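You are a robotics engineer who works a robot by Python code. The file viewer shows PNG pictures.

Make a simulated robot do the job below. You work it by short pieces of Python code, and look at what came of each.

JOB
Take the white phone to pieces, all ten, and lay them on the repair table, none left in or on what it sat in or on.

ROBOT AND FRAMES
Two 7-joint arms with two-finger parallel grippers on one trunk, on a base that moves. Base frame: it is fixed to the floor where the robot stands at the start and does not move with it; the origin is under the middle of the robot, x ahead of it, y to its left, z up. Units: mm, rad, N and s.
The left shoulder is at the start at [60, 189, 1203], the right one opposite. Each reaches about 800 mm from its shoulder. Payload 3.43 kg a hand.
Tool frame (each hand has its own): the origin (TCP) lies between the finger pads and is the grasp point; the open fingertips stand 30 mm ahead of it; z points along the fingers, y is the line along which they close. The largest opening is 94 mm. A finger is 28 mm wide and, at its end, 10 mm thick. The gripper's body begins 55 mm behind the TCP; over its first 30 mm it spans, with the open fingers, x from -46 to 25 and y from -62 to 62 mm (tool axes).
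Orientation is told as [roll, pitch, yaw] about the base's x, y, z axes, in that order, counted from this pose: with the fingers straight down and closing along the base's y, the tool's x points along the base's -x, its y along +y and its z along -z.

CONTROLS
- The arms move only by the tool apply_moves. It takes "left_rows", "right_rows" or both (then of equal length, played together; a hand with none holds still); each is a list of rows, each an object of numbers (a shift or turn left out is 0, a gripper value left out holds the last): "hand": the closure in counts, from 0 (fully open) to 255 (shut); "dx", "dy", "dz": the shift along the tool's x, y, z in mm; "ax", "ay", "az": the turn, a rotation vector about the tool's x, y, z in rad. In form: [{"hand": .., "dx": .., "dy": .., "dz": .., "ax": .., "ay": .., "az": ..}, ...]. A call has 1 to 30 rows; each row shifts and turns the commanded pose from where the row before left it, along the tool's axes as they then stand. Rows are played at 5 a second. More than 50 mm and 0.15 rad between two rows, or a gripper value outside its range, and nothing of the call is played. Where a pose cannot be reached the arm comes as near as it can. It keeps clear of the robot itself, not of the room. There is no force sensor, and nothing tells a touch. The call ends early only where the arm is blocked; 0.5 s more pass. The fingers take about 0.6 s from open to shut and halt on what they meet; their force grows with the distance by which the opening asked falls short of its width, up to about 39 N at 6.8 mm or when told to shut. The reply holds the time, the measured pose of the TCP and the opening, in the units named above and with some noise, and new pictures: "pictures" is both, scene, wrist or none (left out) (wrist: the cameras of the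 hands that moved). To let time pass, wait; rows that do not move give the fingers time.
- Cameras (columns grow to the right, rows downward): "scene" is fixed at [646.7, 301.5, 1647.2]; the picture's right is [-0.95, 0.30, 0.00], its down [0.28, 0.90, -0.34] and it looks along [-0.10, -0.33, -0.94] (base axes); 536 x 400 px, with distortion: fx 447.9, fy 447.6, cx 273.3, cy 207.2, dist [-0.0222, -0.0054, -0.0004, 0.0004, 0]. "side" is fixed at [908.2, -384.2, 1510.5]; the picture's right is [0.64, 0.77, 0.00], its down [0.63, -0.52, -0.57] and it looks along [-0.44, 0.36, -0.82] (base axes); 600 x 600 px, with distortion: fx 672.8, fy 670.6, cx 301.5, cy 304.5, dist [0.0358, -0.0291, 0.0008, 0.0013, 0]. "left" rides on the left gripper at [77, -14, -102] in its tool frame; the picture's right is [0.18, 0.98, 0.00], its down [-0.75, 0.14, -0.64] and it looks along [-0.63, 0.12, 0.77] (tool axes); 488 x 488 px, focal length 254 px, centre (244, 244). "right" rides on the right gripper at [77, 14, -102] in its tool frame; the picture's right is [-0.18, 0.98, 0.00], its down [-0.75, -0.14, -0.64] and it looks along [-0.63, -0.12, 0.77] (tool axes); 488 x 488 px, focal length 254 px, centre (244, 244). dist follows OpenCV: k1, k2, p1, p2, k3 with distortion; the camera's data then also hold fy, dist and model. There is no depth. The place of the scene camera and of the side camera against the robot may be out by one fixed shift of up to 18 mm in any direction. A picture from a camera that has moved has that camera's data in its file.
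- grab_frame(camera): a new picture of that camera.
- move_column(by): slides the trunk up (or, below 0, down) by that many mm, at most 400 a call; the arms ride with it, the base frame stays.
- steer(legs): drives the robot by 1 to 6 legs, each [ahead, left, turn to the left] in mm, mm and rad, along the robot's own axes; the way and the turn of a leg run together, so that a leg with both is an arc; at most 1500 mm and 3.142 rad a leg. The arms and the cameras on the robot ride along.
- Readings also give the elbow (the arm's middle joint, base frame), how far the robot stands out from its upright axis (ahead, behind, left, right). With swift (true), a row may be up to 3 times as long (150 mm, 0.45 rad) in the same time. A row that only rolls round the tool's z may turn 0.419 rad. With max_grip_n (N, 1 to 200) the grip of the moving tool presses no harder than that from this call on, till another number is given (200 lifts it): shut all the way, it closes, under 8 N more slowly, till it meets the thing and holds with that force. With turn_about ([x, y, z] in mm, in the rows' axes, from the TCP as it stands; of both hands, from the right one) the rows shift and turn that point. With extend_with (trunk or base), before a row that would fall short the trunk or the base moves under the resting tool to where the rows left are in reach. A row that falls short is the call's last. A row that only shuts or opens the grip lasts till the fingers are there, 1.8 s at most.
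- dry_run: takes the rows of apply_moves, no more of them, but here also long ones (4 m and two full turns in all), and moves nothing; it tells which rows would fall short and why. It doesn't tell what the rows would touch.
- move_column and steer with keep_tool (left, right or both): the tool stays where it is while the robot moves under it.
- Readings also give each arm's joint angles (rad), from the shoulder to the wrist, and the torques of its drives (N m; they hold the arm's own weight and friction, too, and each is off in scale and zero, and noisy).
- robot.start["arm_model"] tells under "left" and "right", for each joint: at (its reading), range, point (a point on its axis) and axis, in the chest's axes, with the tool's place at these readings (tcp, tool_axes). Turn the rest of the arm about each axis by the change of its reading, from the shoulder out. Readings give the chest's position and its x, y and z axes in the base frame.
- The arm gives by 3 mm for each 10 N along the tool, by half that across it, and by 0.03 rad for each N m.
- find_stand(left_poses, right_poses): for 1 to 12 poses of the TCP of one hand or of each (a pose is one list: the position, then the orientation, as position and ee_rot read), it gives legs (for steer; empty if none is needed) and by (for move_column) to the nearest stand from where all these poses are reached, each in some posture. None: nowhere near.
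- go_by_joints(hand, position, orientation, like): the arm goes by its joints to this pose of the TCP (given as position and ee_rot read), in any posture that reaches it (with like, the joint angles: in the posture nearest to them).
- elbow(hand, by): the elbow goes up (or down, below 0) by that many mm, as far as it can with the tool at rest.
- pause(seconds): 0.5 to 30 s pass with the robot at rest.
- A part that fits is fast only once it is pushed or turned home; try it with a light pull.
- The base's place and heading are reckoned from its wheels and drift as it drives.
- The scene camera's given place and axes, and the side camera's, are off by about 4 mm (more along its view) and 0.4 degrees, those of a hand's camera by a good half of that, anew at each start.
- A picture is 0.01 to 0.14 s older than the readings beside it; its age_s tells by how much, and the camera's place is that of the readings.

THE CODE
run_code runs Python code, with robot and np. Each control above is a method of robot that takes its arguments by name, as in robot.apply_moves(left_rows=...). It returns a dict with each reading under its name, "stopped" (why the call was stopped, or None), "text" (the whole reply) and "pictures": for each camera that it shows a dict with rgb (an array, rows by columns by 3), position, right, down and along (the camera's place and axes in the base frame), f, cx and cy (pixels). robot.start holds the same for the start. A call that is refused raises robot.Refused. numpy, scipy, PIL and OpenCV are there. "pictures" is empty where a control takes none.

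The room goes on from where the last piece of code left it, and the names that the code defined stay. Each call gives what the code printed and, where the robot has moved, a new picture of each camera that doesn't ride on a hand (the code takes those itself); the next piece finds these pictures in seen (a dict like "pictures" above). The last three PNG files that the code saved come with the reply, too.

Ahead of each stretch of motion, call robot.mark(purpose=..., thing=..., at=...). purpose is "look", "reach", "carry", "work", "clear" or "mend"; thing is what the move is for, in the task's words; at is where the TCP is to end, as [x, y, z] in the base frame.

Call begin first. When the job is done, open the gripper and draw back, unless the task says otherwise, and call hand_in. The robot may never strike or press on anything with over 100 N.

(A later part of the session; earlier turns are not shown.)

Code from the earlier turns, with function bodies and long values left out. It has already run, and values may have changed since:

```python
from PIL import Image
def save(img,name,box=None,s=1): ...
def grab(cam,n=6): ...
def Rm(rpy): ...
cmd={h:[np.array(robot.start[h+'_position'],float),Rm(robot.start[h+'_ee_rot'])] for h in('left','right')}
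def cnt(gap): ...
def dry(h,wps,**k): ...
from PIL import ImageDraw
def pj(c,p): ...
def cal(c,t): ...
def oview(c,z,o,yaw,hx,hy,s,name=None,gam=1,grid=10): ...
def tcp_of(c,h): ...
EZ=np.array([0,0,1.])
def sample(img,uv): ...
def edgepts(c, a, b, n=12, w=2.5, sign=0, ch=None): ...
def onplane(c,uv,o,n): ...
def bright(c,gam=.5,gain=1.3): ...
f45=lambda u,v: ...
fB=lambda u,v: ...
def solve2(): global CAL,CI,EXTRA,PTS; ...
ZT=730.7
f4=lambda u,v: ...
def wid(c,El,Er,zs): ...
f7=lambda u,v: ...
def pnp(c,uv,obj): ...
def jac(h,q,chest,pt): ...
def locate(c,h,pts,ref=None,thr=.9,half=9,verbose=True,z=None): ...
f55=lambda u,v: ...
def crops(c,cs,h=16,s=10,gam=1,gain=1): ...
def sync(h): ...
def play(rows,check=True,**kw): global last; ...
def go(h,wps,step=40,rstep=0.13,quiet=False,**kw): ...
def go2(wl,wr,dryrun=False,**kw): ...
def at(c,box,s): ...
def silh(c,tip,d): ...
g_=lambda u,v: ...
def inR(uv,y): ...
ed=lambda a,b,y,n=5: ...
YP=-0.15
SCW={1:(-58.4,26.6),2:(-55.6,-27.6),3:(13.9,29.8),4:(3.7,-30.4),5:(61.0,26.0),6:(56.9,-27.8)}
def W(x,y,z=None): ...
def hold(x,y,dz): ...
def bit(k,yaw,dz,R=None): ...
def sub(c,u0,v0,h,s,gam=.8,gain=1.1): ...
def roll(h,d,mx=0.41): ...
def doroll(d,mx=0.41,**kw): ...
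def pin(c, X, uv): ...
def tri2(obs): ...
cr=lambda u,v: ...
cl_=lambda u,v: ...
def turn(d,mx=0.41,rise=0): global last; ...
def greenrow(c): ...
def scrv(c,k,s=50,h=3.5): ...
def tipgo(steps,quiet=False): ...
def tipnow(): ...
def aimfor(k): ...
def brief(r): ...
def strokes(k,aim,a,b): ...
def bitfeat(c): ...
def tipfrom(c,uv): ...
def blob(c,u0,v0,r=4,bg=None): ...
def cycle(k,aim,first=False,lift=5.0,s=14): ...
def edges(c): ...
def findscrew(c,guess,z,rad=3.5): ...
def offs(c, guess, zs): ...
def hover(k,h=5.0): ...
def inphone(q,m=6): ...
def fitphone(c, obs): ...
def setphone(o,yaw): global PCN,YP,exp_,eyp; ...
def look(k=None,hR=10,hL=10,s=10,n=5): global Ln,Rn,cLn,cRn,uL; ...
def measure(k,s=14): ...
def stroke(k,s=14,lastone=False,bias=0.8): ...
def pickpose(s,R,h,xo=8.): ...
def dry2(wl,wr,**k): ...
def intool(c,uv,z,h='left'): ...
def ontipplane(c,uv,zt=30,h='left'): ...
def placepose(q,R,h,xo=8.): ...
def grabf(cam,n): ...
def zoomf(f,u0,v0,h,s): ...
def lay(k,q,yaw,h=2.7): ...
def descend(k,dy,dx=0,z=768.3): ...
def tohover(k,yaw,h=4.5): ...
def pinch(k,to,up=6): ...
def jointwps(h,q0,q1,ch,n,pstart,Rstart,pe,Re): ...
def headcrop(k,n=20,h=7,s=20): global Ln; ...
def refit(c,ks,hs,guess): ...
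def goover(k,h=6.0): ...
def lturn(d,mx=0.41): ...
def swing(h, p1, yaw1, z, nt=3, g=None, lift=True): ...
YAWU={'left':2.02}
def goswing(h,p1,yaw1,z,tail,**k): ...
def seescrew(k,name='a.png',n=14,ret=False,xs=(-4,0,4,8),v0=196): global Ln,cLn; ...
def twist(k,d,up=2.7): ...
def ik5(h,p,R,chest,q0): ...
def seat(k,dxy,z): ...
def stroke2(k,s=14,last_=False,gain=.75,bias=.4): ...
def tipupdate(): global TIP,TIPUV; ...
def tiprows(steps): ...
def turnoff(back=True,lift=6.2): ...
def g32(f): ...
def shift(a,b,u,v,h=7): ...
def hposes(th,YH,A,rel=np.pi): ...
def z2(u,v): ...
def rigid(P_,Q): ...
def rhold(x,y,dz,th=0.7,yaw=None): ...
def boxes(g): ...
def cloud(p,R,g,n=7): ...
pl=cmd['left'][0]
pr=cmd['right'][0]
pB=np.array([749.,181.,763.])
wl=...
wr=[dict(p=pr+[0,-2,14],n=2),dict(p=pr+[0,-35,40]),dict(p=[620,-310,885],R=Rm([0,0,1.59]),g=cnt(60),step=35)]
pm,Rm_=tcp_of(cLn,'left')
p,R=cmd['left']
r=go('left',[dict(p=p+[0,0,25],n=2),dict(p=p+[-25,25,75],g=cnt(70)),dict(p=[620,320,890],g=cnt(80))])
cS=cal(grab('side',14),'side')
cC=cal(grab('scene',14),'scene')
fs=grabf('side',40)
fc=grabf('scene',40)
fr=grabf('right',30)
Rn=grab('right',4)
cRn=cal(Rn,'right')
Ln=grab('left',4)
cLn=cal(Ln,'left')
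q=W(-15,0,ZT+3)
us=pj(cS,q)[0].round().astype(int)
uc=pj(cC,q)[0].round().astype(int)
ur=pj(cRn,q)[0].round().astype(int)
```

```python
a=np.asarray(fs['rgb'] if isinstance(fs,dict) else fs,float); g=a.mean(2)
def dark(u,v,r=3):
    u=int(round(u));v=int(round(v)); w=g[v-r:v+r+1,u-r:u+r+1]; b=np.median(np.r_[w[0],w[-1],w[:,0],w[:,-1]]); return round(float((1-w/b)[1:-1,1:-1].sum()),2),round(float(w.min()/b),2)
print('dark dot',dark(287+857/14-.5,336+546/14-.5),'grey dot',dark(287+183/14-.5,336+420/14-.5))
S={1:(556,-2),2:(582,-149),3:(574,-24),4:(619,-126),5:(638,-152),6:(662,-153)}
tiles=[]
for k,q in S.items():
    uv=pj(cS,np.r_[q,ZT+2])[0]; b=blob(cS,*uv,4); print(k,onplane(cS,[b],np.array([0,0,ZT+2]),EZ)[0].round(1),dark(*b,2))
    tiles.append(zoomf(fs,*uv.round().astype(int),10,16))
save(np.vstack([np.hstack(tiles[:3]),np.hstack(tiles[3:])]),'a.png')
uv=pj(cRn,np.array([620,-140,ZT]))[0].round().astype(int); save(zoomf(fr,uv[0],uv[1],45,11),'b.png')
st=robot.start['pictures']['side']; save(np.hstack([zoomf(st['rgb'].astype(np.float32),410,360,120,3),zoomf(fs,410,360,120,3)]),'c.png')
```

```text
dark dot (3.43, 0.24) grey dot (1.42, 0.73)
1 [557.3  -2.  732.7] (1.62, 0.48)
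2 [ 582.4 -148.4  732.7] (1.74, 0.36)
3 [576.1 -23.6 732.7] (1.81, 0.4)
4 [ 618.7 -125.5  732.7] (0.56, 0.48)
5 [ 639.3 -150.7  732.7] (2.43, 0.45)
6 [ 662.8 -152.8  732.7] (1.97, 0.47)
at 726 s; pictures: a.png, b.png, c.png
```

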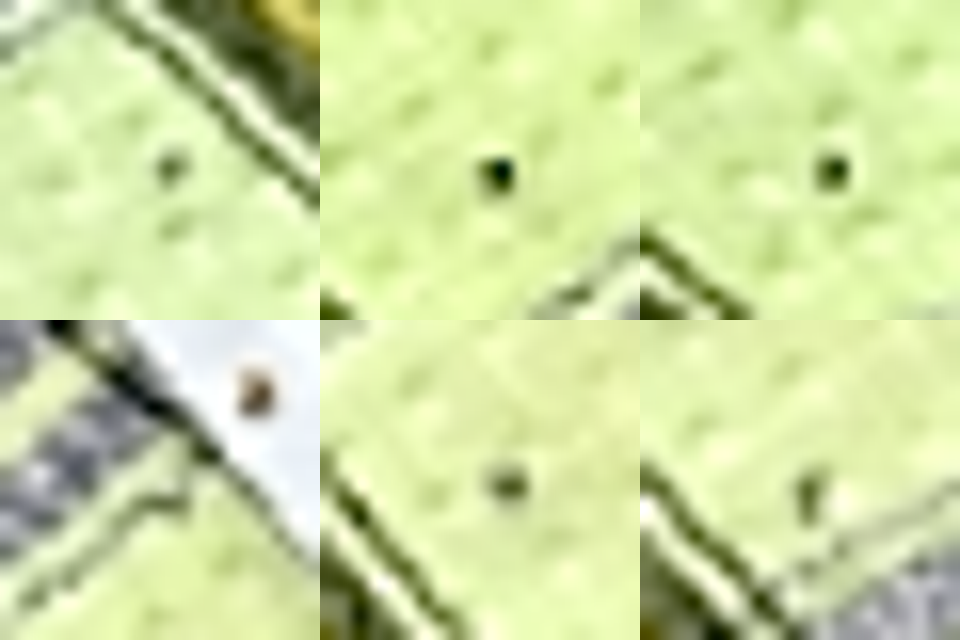

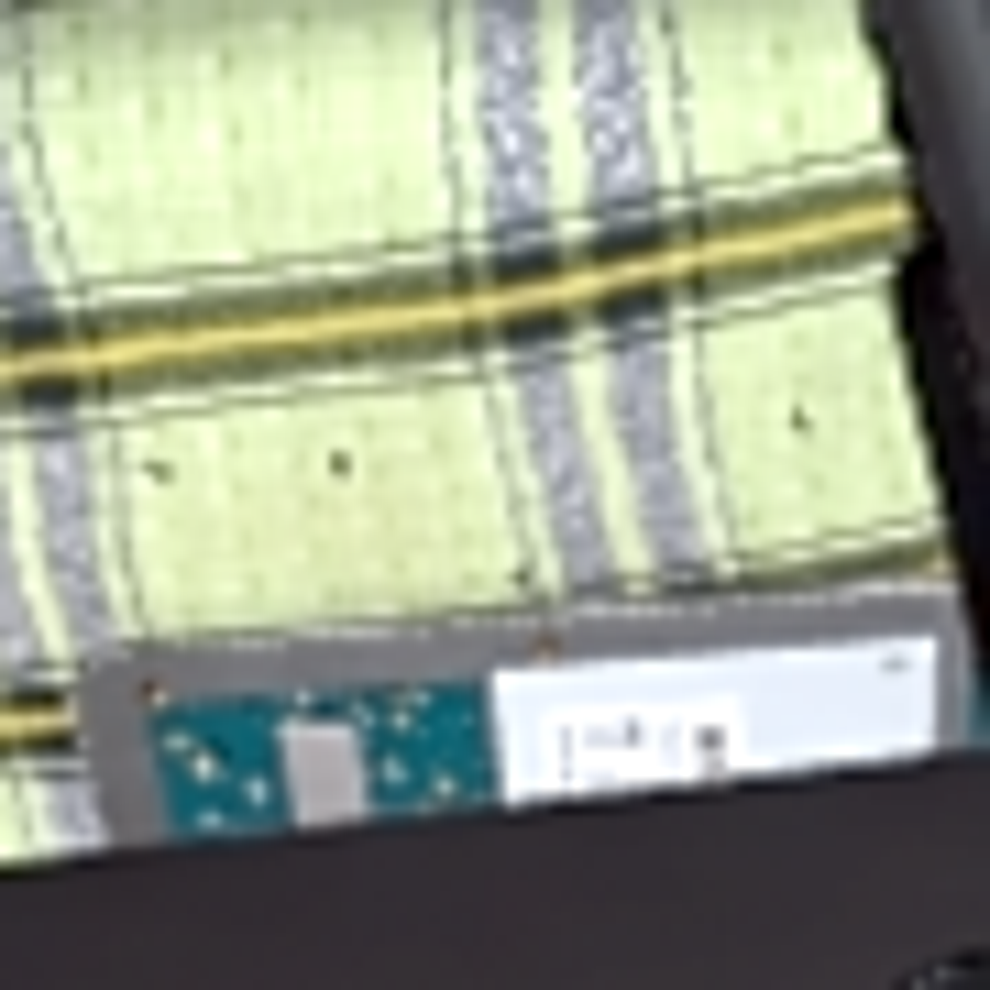

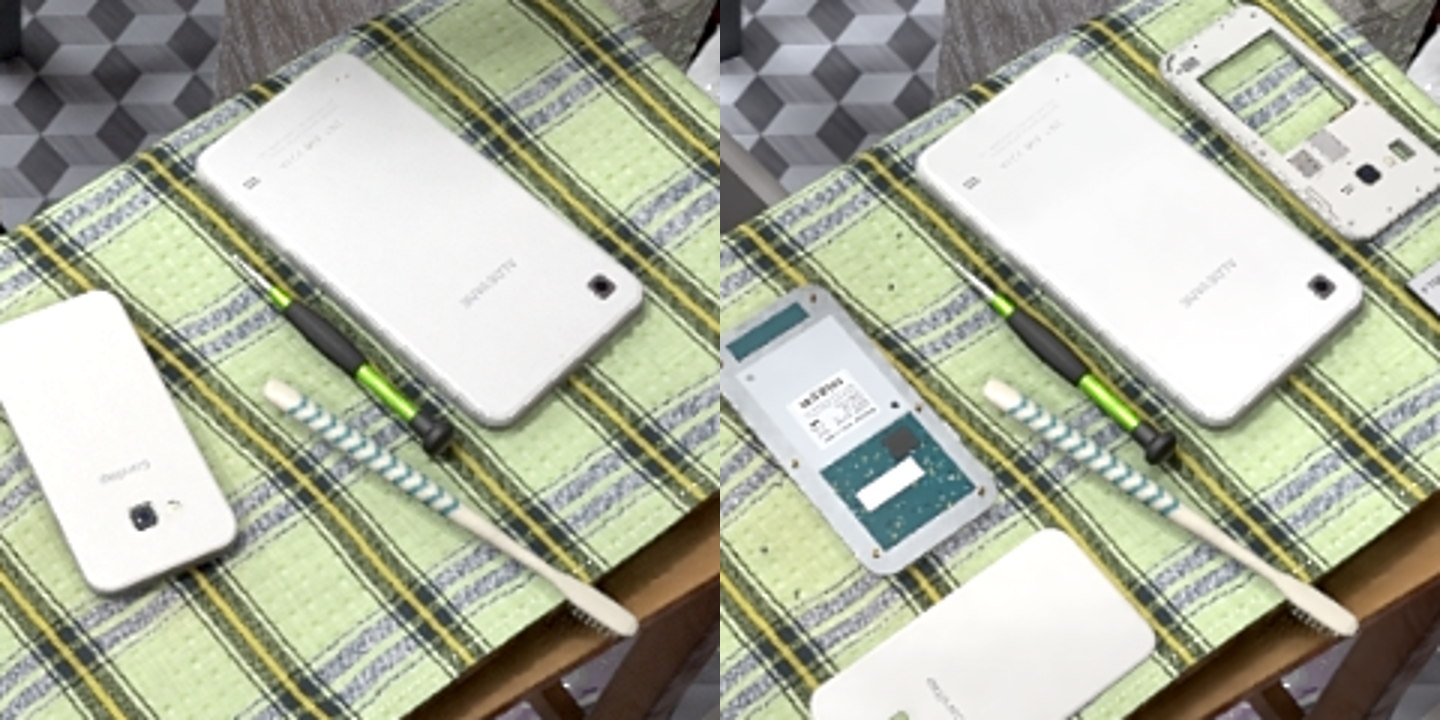

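```python
Y4=-1.63; R4=Rm([0,0,Y4]); h4=np.array([618.8,-126.3,0]); p4=np.r_[(h4-10.5*R4[:,0])[:2],769.5]; print(p4)
w=[dict(p=p4+[0,25,30],R=R4,g=cnt(10),step=42,rstep=.145),dict(p=p4+[0,0,8]),dict(p=p4,n=2)]
dry('left',w)
robot.mark(purpose="mend",thing="screw 4, which hopped out and lies against the phone",at=[float(p4[0]),float(p4[1]),761.5])
r=go('left',w); YAWU['left']=Y4
def seetable(name='a.png',ret=False):
    global Ln,cLn
    Ln=grab('left',6); cLn=cal(Ln,'left'); p,R=tcp_of(cLn,'left'); f=grabf('left',14)
    im=Image.fromarray(zoomf(f,245,186,24,16)); d=ImageDraw.Draw(im)
    zz=max(0.5*(p[2]+cmd['left'][0][2])-0.3,760.8)-ZT-1.0
    for x in (6,10,14):
        for y in (-3,0,3):
            a=pj(cLn,p+R@[x,-0.4+y,zz])[0]; X,Y=(a-[221,162]+.5)*16; d.ellipse([X-2,Y-2,X+2,Y+2],fill=(255,0,0) if y==0 else (0,0,255))
    print('tcp',p.round(1))
    if ret: return np.array(im)
    im.save(name)
seetable(); save(zoomf(grabf('side',10),312,398,36,12),'b.png')
```

```text
[ 618.17872452 -136.78160373  769.5       ]
14 every row is in reach
left pos [618.4, -137.7, 769.5] rot [0.003, -0.005, -1.635] gap 10.1 | cmd [ 618.2 -136.8  769.5] [ 0.    0.   -1.63] 228 | tq [0.16, -18.28, -9.89, -2.83, -0.07, -0.13, 0.0]
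t 729.0 stopped None
tcp [ 618.3 -138.2  770. ]
at 729 s; pictures: scene, side, a.png, b.png
```

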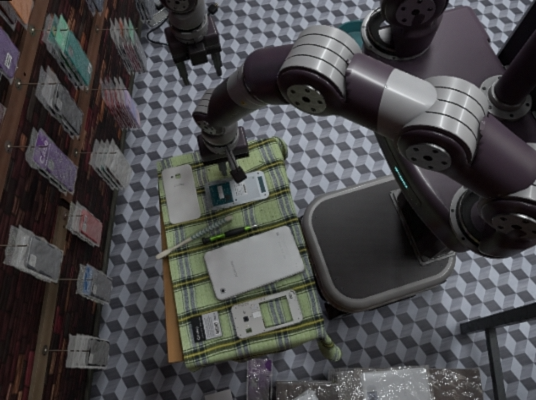

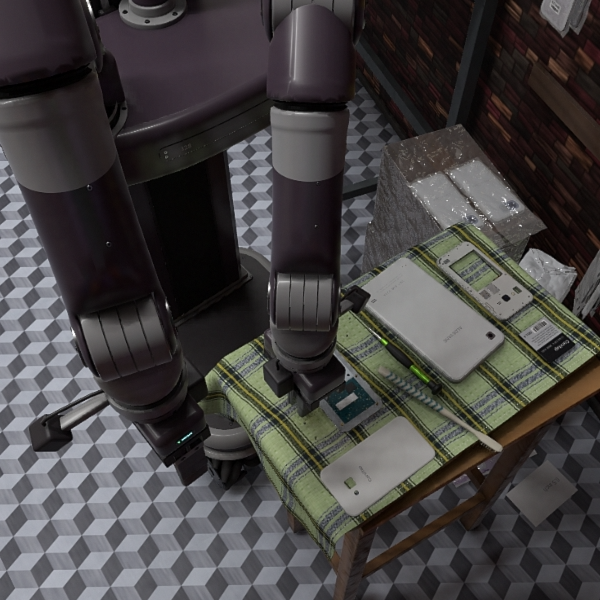

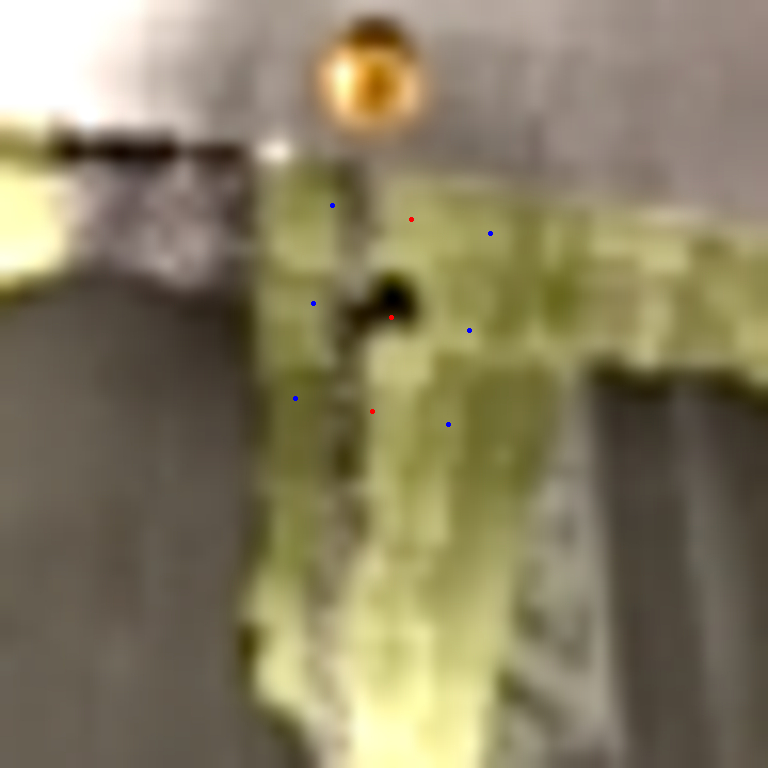

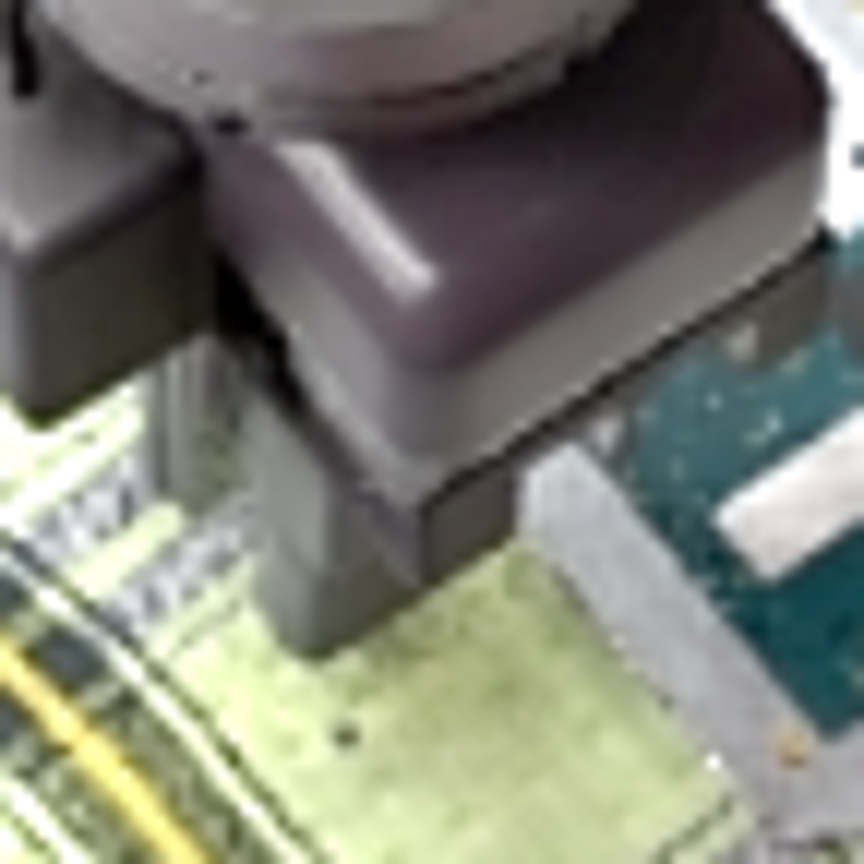

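```python
p,R=cmd['left']; q=p+0.5*R[:,0]-0.8*R[:,1]
r=go('left',[dict(p=np.r_[q[:2],765.5],n=1),dict(p=np.r_[q[:2],761.0],n=3)]); seetable()
```

```text
left pos [618.9, -137.0, 761.6] rot [0.003, -0.005, -1.635] gap 10.1 | cmd [ 617.4 -136.2  761. ] [ 0.    0.   -1.63] 228 | tq [-0.51, -17.13, -9.6, -2.89, -0.04, -0.11, 0.03]
t 730.2 stopped None
tcp [ 617.9 -137.3  761.3]
at 730 s; pictures: scene, side, a.png
```

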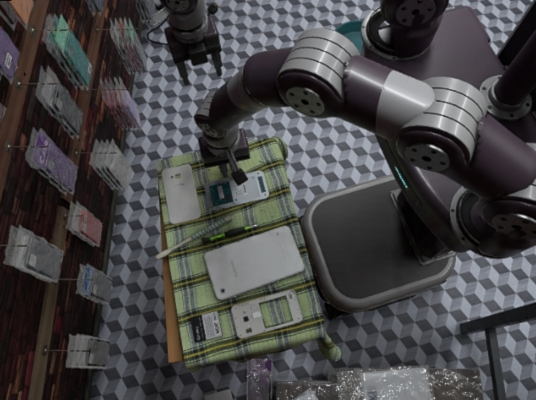

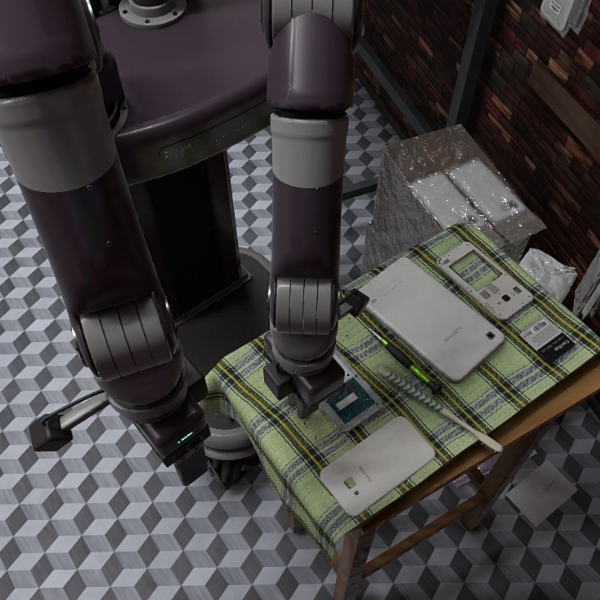

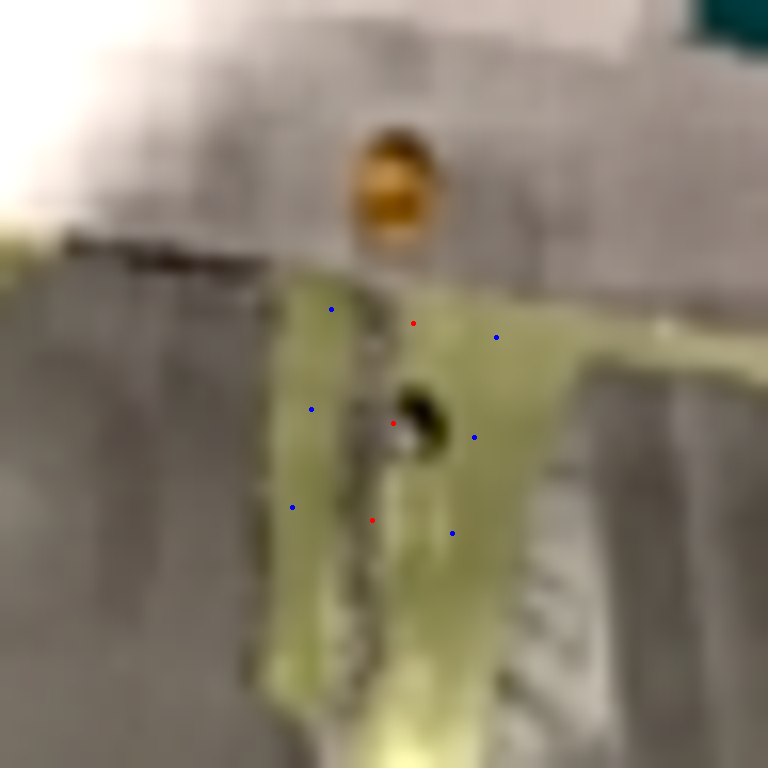

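```python
p,R=cmd['left']
r=go('left',[dict(p=p-[0,0,.5]),dict(g=255,n=3)],max_grip_n=12); a=seetable(ret=True); assert r['left_finger_gap']>0.6
robot.mark(purpose="mend",thing="screw 4, lay it with the other screws",at=[610.,-163.,761.5])
r=go('left',[dict(p=p+[0,-3,5],n=2)]); b=seetable(ret=True); save(np.hstack([a,b]),'a.png')
```

```text
left pos [619.1, -137.1, 761.5] rot [0.003, -0.001, -1.634] gap 0.9 | cmd [ 617.4 -136.2  760.5] [ 0.    0.   -1.63] 255 | tq [0.34, -16.62, -8.54, -2.1, -0.11, -0.09, -0.05]
t 732.3 stopped None
tcp [ 617.6 -137.1  761.1]
left pos [618.9, -141.1, 765.5] rot [0.001, 0.001, -1.634] gap 0.0 | cmd [ 617.4 -139.2  766. ] [ 0.    0.   -1.63] 255 | tq [0.14, -17.93, -9.94, -2.82, -0.08, -0.08, -0.02]
t 733.3 stopped None
tcp [ 618.3 -140.1  765.2]
at 733 s; pictures: scene, side, a.png
```

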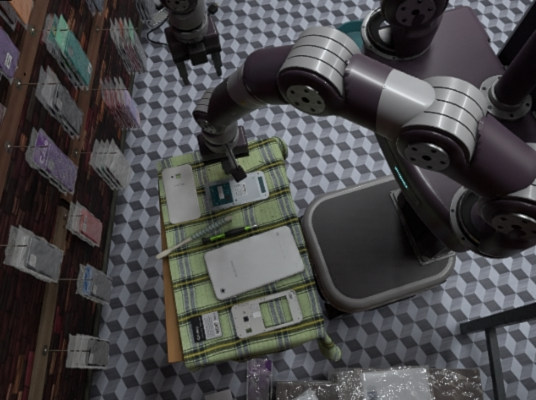

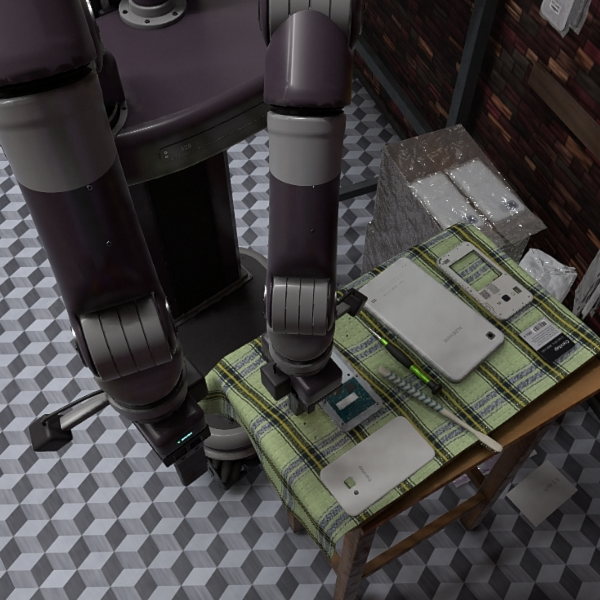

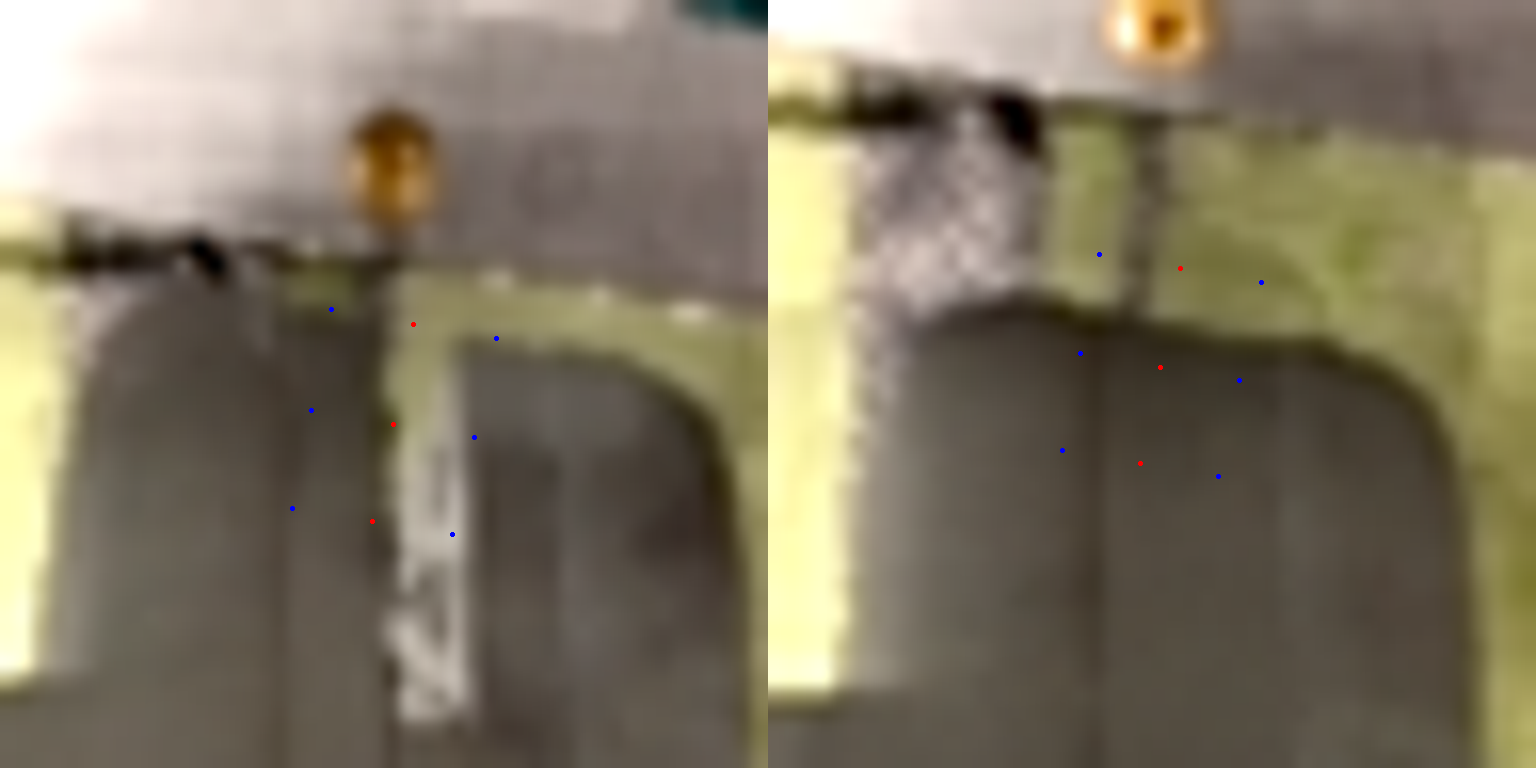

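```python
f=grabf('left',30); save(zoomf(f,240,175,25,20),'a.png'); Ln=grab('left',8); cLn=cal(Ln,'left'); save(np.array(Image.fromarray(bright(Ln,.7,1.2)).crop((70,0,420,290)).resize((1225,1015),Image.BICUBIC)),'b.png')
fs2=grabf('side',30); fc2=grabf('scene',30)
a=np.asarray(fs2,float); b=np.asarray(fs,float); a*=np.median(b[330:480,330:450])/np.median(a[330:480,330:450]); dd=np.abs(a-b).mean(2)
save(np.hstack([zoomf(fs2,350,390,110,3),np.repeat(np.repeat(np.clip(dd[280:500,240:460]*5,0,255).astype(np.uint8),3,0),3,1)[...,None].repeat(3,2)]),'c.png')
```

```text
at 733 s; pictures: a.png, b.png, c.png
```

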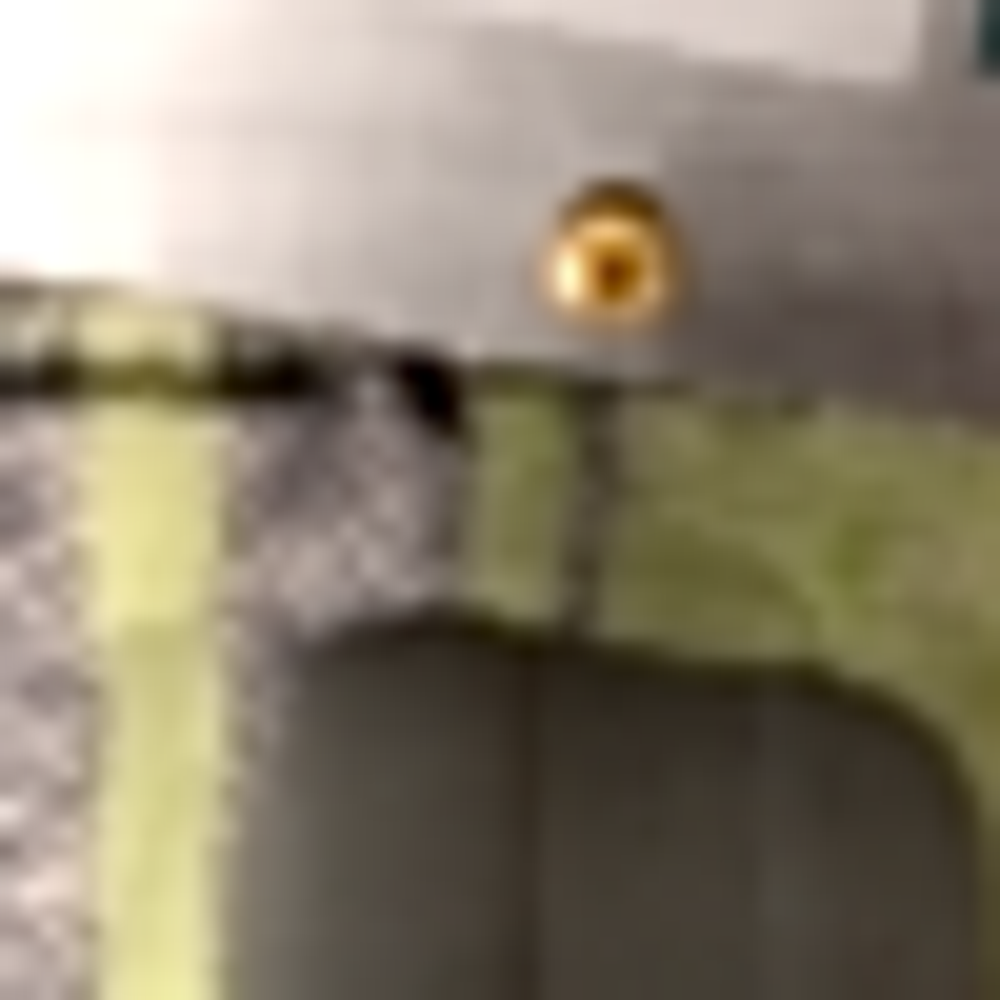

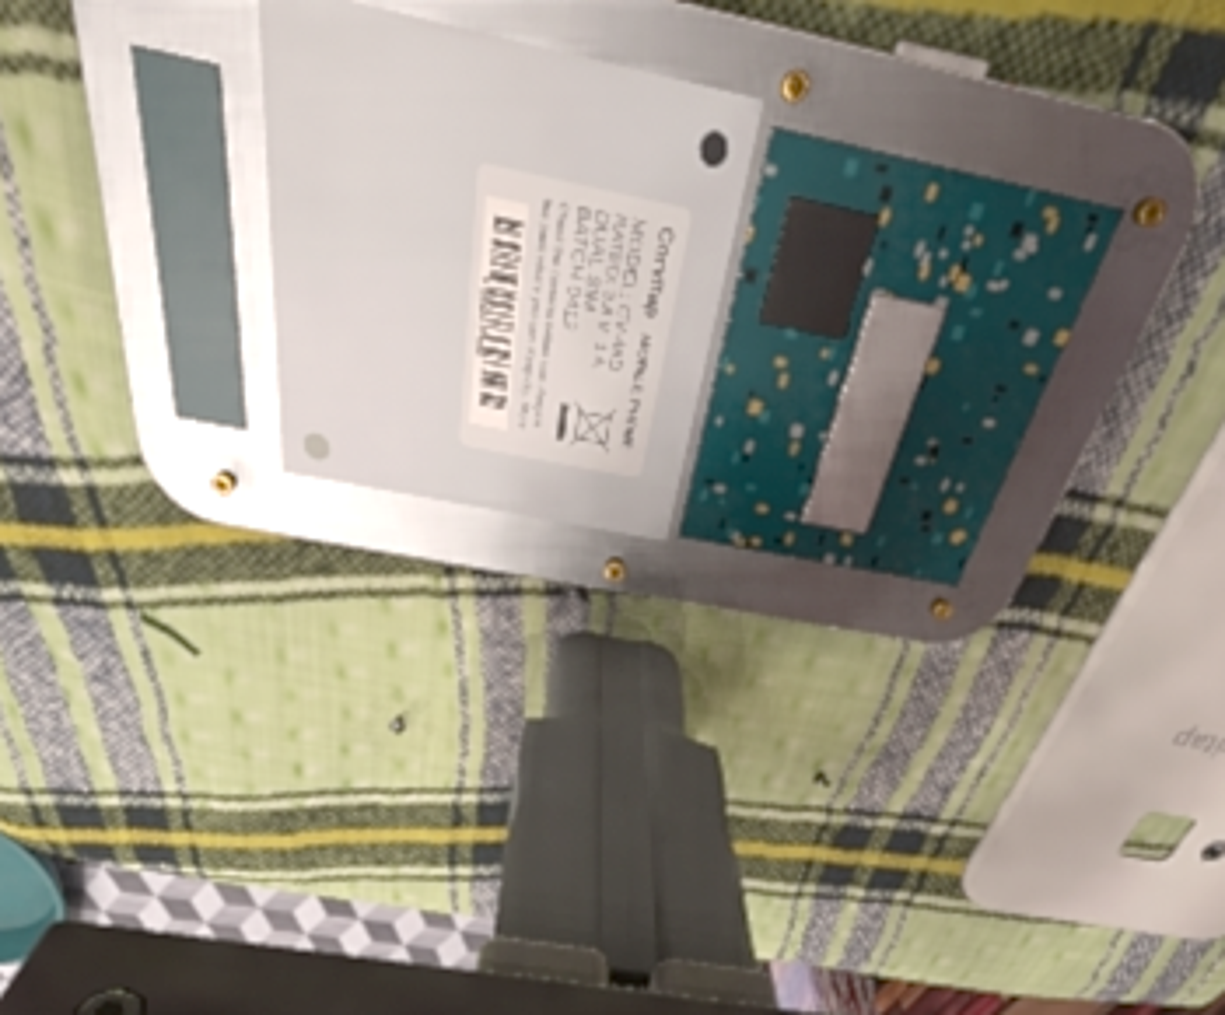

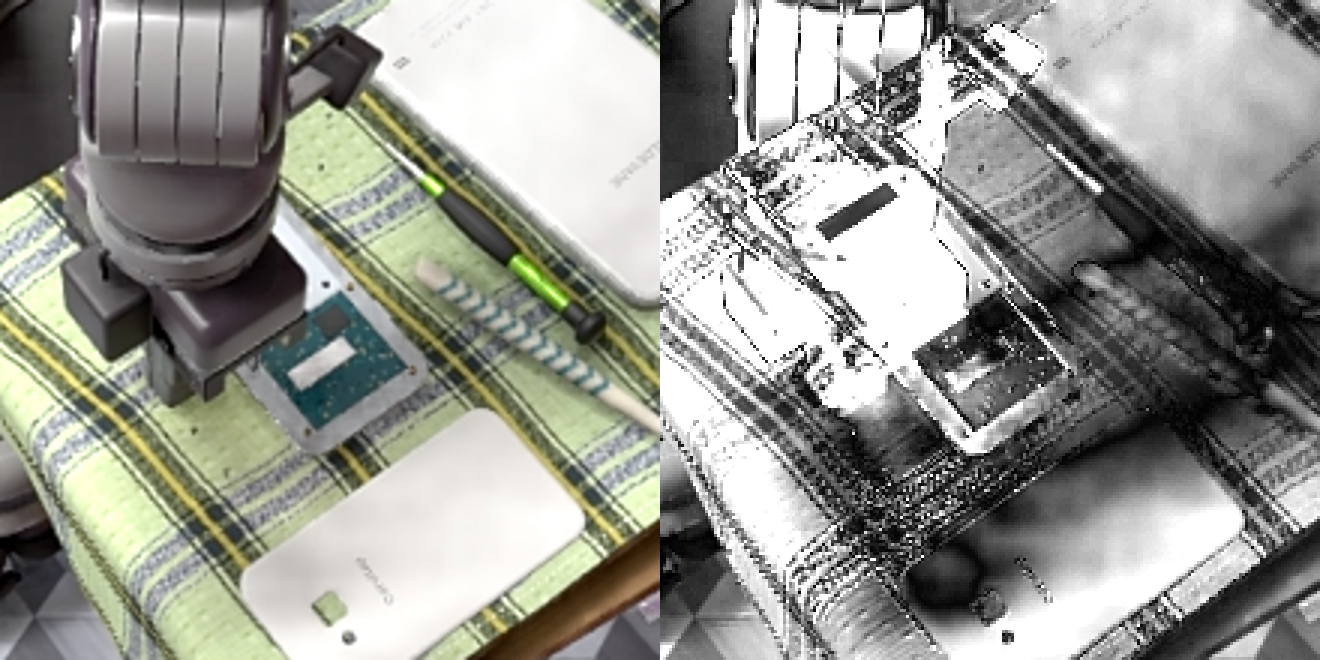

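```python
uv=[(70+u/3.5-.5,v/3.5-.5) for u,v in [(224,484),(614,571),(940,608),(794,87),(1150,213)]]
Q=onplane(cLn,uv,np.array([0,0,ZT+5.3]),EZ)[:,:2]; o,yaw=rigid(np.array([SCW[k] for k in (2,4,6,3,5)]),Q); setphone(o,yaw)
print('screw 4',onplane(cLn,[(215+430/20-.5,150+395/20-.5)],np.array([0,0,ZT+1.2]),EZ))
gS=np.r_[W(-24,1.0)[:2]+[-0.8,1.0],762.0]; print(gS)
robot.mark(purpose="mend",thing="screen half of the white phone, to lay it clear of screw 4",at=[float(v) for v in gS])
r=goswing('left',gS,YP,780.,[dict(p=gS+[0,0,8],g=cnt(80),n=2)],nt=3,g=cnt(70))
Ln=grab('left',10); cLn=cal(Ln,'left'); pm,Rm_=tcp_of(cLn,'left'); print(pm)
oview(cLn,ZT+3,pm[:2],YP,60,70,7,'a.png',gam=.8); save(zoomf(grabf('side',14),320,385,50,9),'b.png')
```

```text
[614.5 -84.7] -0.053 [[1.1, 0.2], [0.0, 0.1], [-0.8, 0.6], [0.0, -0.6], [-0.4, -0.4]]
screw 4 [[ 612.25692626 -121.18268174  731.9       ]]
[589.74395524 -81.39732037 762.        ]
left pos [590.1, -83.0, 768.9] rot [0.001, -0.002, -0.061] gap 79.8 | cmd [589.7 -81.4 770. ] [ 0.     0.    -0.053] 38 | tq [0.0, -16.68, -9.04, -2.26, -0.01, -0.13, -0.07]
t 735.4 stopped None
[590.72308082 -83.99583707 768.00895995]
at 735 s; pictures: scene, side, a.png, b.png
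```

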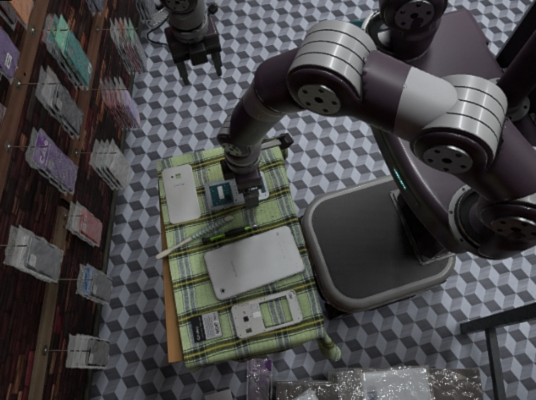

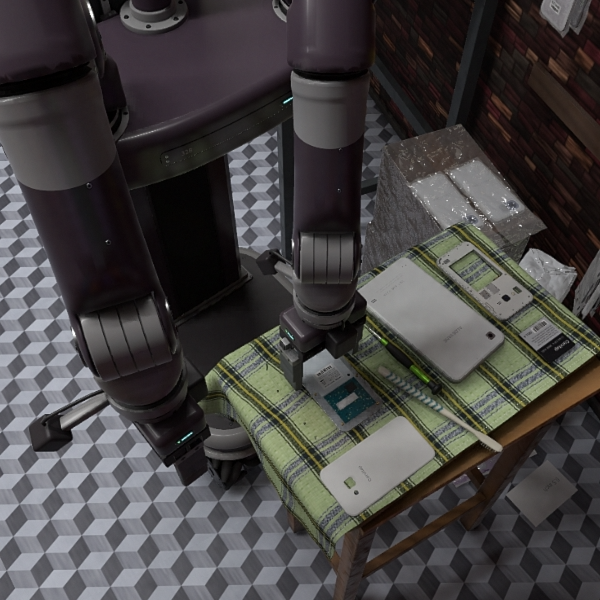

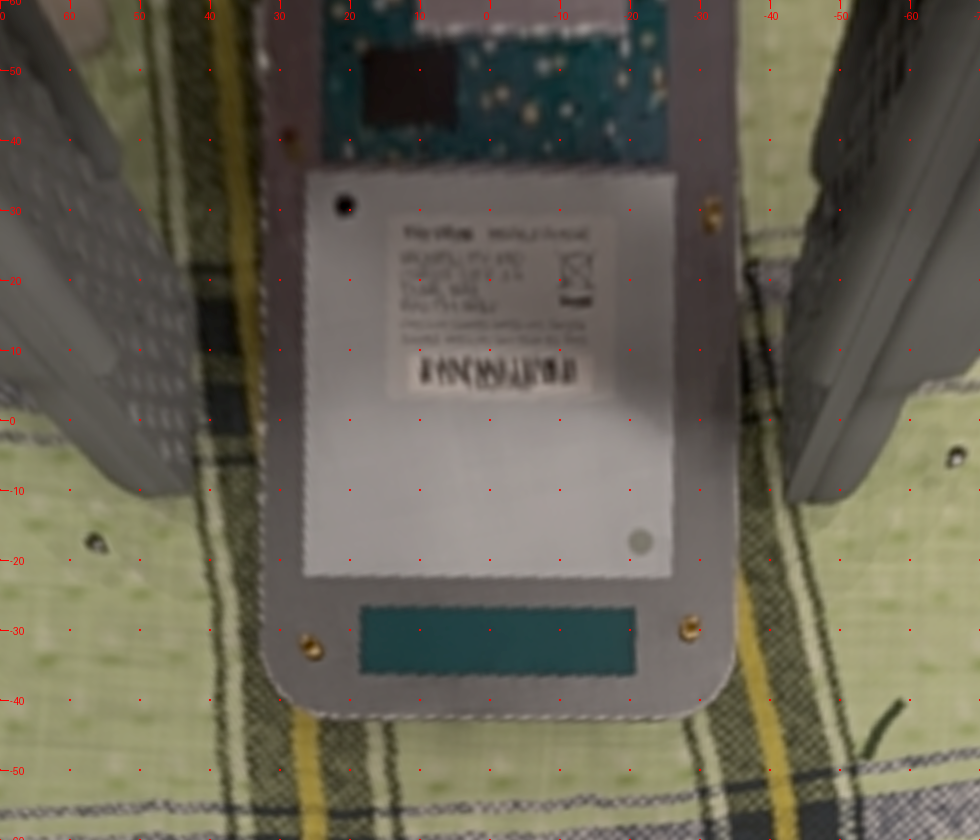

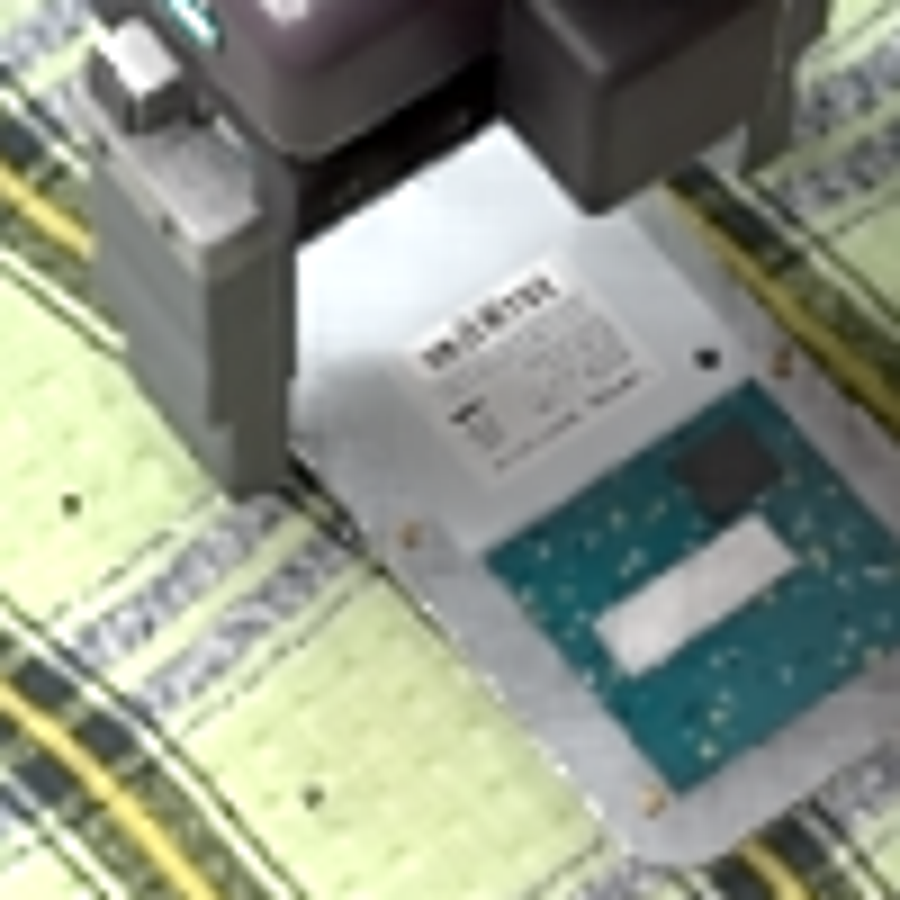

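```python
p,R=cmd['left']; g0=np.r_[p[:2],762.4]
r=go('left',[dict(p=g0+[0,0,3],g=cnt(76)),dict(p=g0,n=2)])
r=go('left',[dict(g=255,n=3)],max_grip_n=12); assert 66<r['left_finger_gap']<71
g1=g0+[8,12.5,0]
robot.mark(purpose="mend",thing="screen half of the white phone, lay it clear of screw 4",at=[float(v) for v in g1])
r=go('left',[dict(p=g0+[0,2,3.5],n=2),dict(p=g1+[0,-1,3.5],n=2),dict(p=g1,n=2)])
Ln=grab('left',10); cLn=cal(Ln,'left'); pm,Rm_=tcp_of(cLn,'left'); print(pm)
oview(cLn,ZT+3,pm[:2],YP,60,70,7,'a.png',gam=.8); save(zoomf(grabf('side',14),320,385,50,9),'b.png')
```

```text
left pos [591.2, -82.1, 761.3] rot [-0.005, 0.002, -0.061] gap 77.2 | cmd [589.7 -81.4 762.4] [ 0.     0.    -0.053] 49 | tq [0.06, -16.47, -9.16, -2.0, 0.01, -0.12, -0.06]
t 736.7 stopped None
left pos [591.1, -81.9, 761.0] rot [-0.003, -0.001, -0.066] gap 68.9 | cmd [589.7 -81.4 762.4] [ 0.     0.    -0.053] 255 | tq [0.02, -16.6, -9.21, -2.15, -0.07, -0.07, -0.01]
t 738.1 stopped None
left pos [598.2, -69.5, 762.4] rot [-0.003, -0.001, -0.066] gap 68.9 | cmd [597.7 -68.9 762.4] [ 0.     0.    -0.053] 255 | tq [0.2, -16.69, -9.26, -2.5, -0.08, -0.15, -0.01]
t 739.6 stopped None
[598.83015539 -69.88035642 763.27433249]
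at 740 s; pictures: scene, side, a.png, b.png
```

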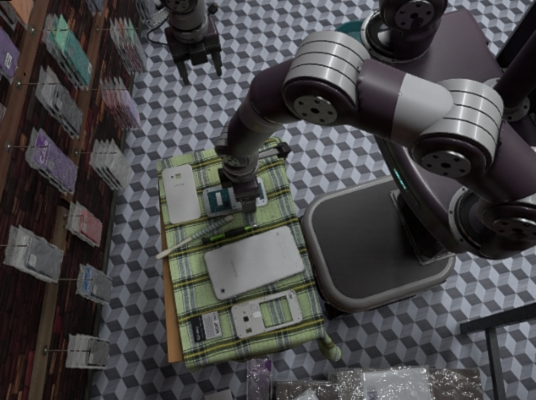

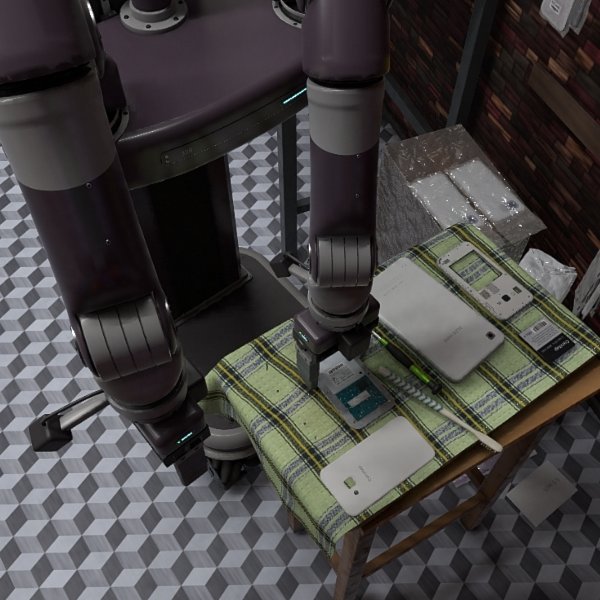

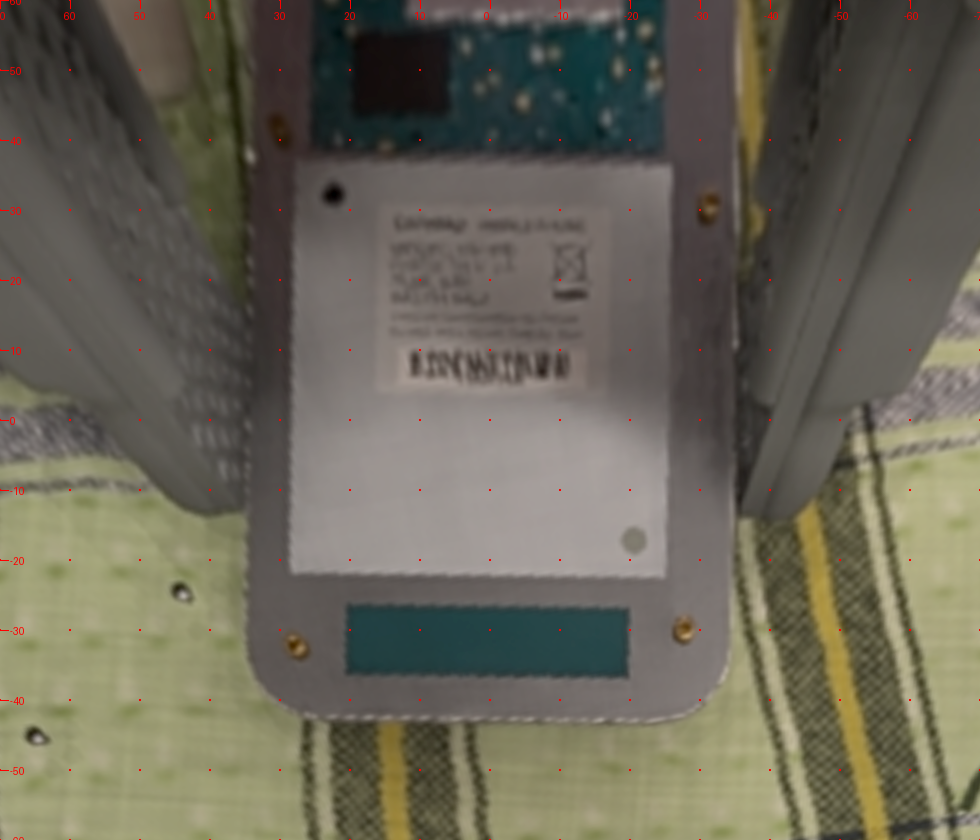

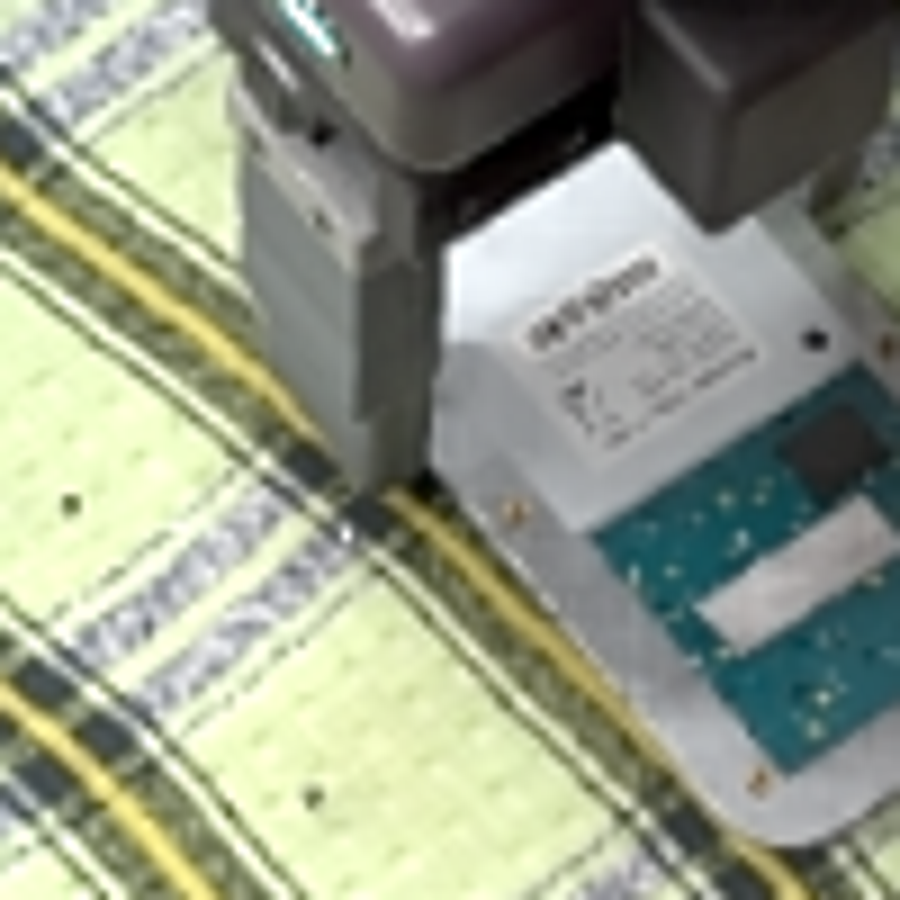

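```python
p,R=cmd['left']
r=go('left',[dict(p=p-[0,0,1.1],n=1),dict(g=cnt(74),n=3)]); assert r['left_finger_gap']>71
robot.mark(purpose="clear",thing="screen half of the white phone",at=[620.,300.,890.])
r=go('left',[dict(p=p+[0,0,18],n=2),dict(p=p+[8,25,45],g=cnt(84))])
Ln=grab('left',12); cLn=cal(Ln,'left'); oview(cLn,ZT+1,[610,-90],0,70,80,7,'a.png',gam=.8)
r=go('left',[dict(p=[620,300,890],g=0)])
fs3=grabf('side',30); cS=cal(grab('side',14),'side')
save(oview(cS,ZT,[655,20],0,170,260,2.6,None,gam=.8,grid=20),'b.png'); save(zoomf(fs3,325,385,65,8),'c.png')
```

```text
left pos [598.4, -68.5, 762.2] rot [-0.002, -0.001, -0.066] gap 73.6 | cmd [597.7 -68.9 761.3] [ 0.     0.    -0.053] 54 | tq [0.23, -15.14, -8.66, -1.95, -0.25, -0.01, 0.0]
t 740.7 stopped None
left pos [608.2, -42.3, 808.1] rot [-0.002, -0.001, -0.066] gap 83.5 | cmd [605.7 -43.9 807.4] [ 0.     0.    -0.053] 27 | tq [-0.01, -15.2, -9.12, -2.37, -0.16, -0.04, 0.03]
t 742.0 stopped None
left pos [623.6, 298.1, 885.7] rot [-0.002, -0.006, -0.06] gap 94.2 | cmd [620. 300. 890.] [ 0.     0.    -0.053] 0 | tq [0.01, -13.56, -8.69, -2.3, -0.09, -0.12, -0.03]
t 744.4 stopped None
at 744 s; pictures: scene, side, a.png, b.png, c.png
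```

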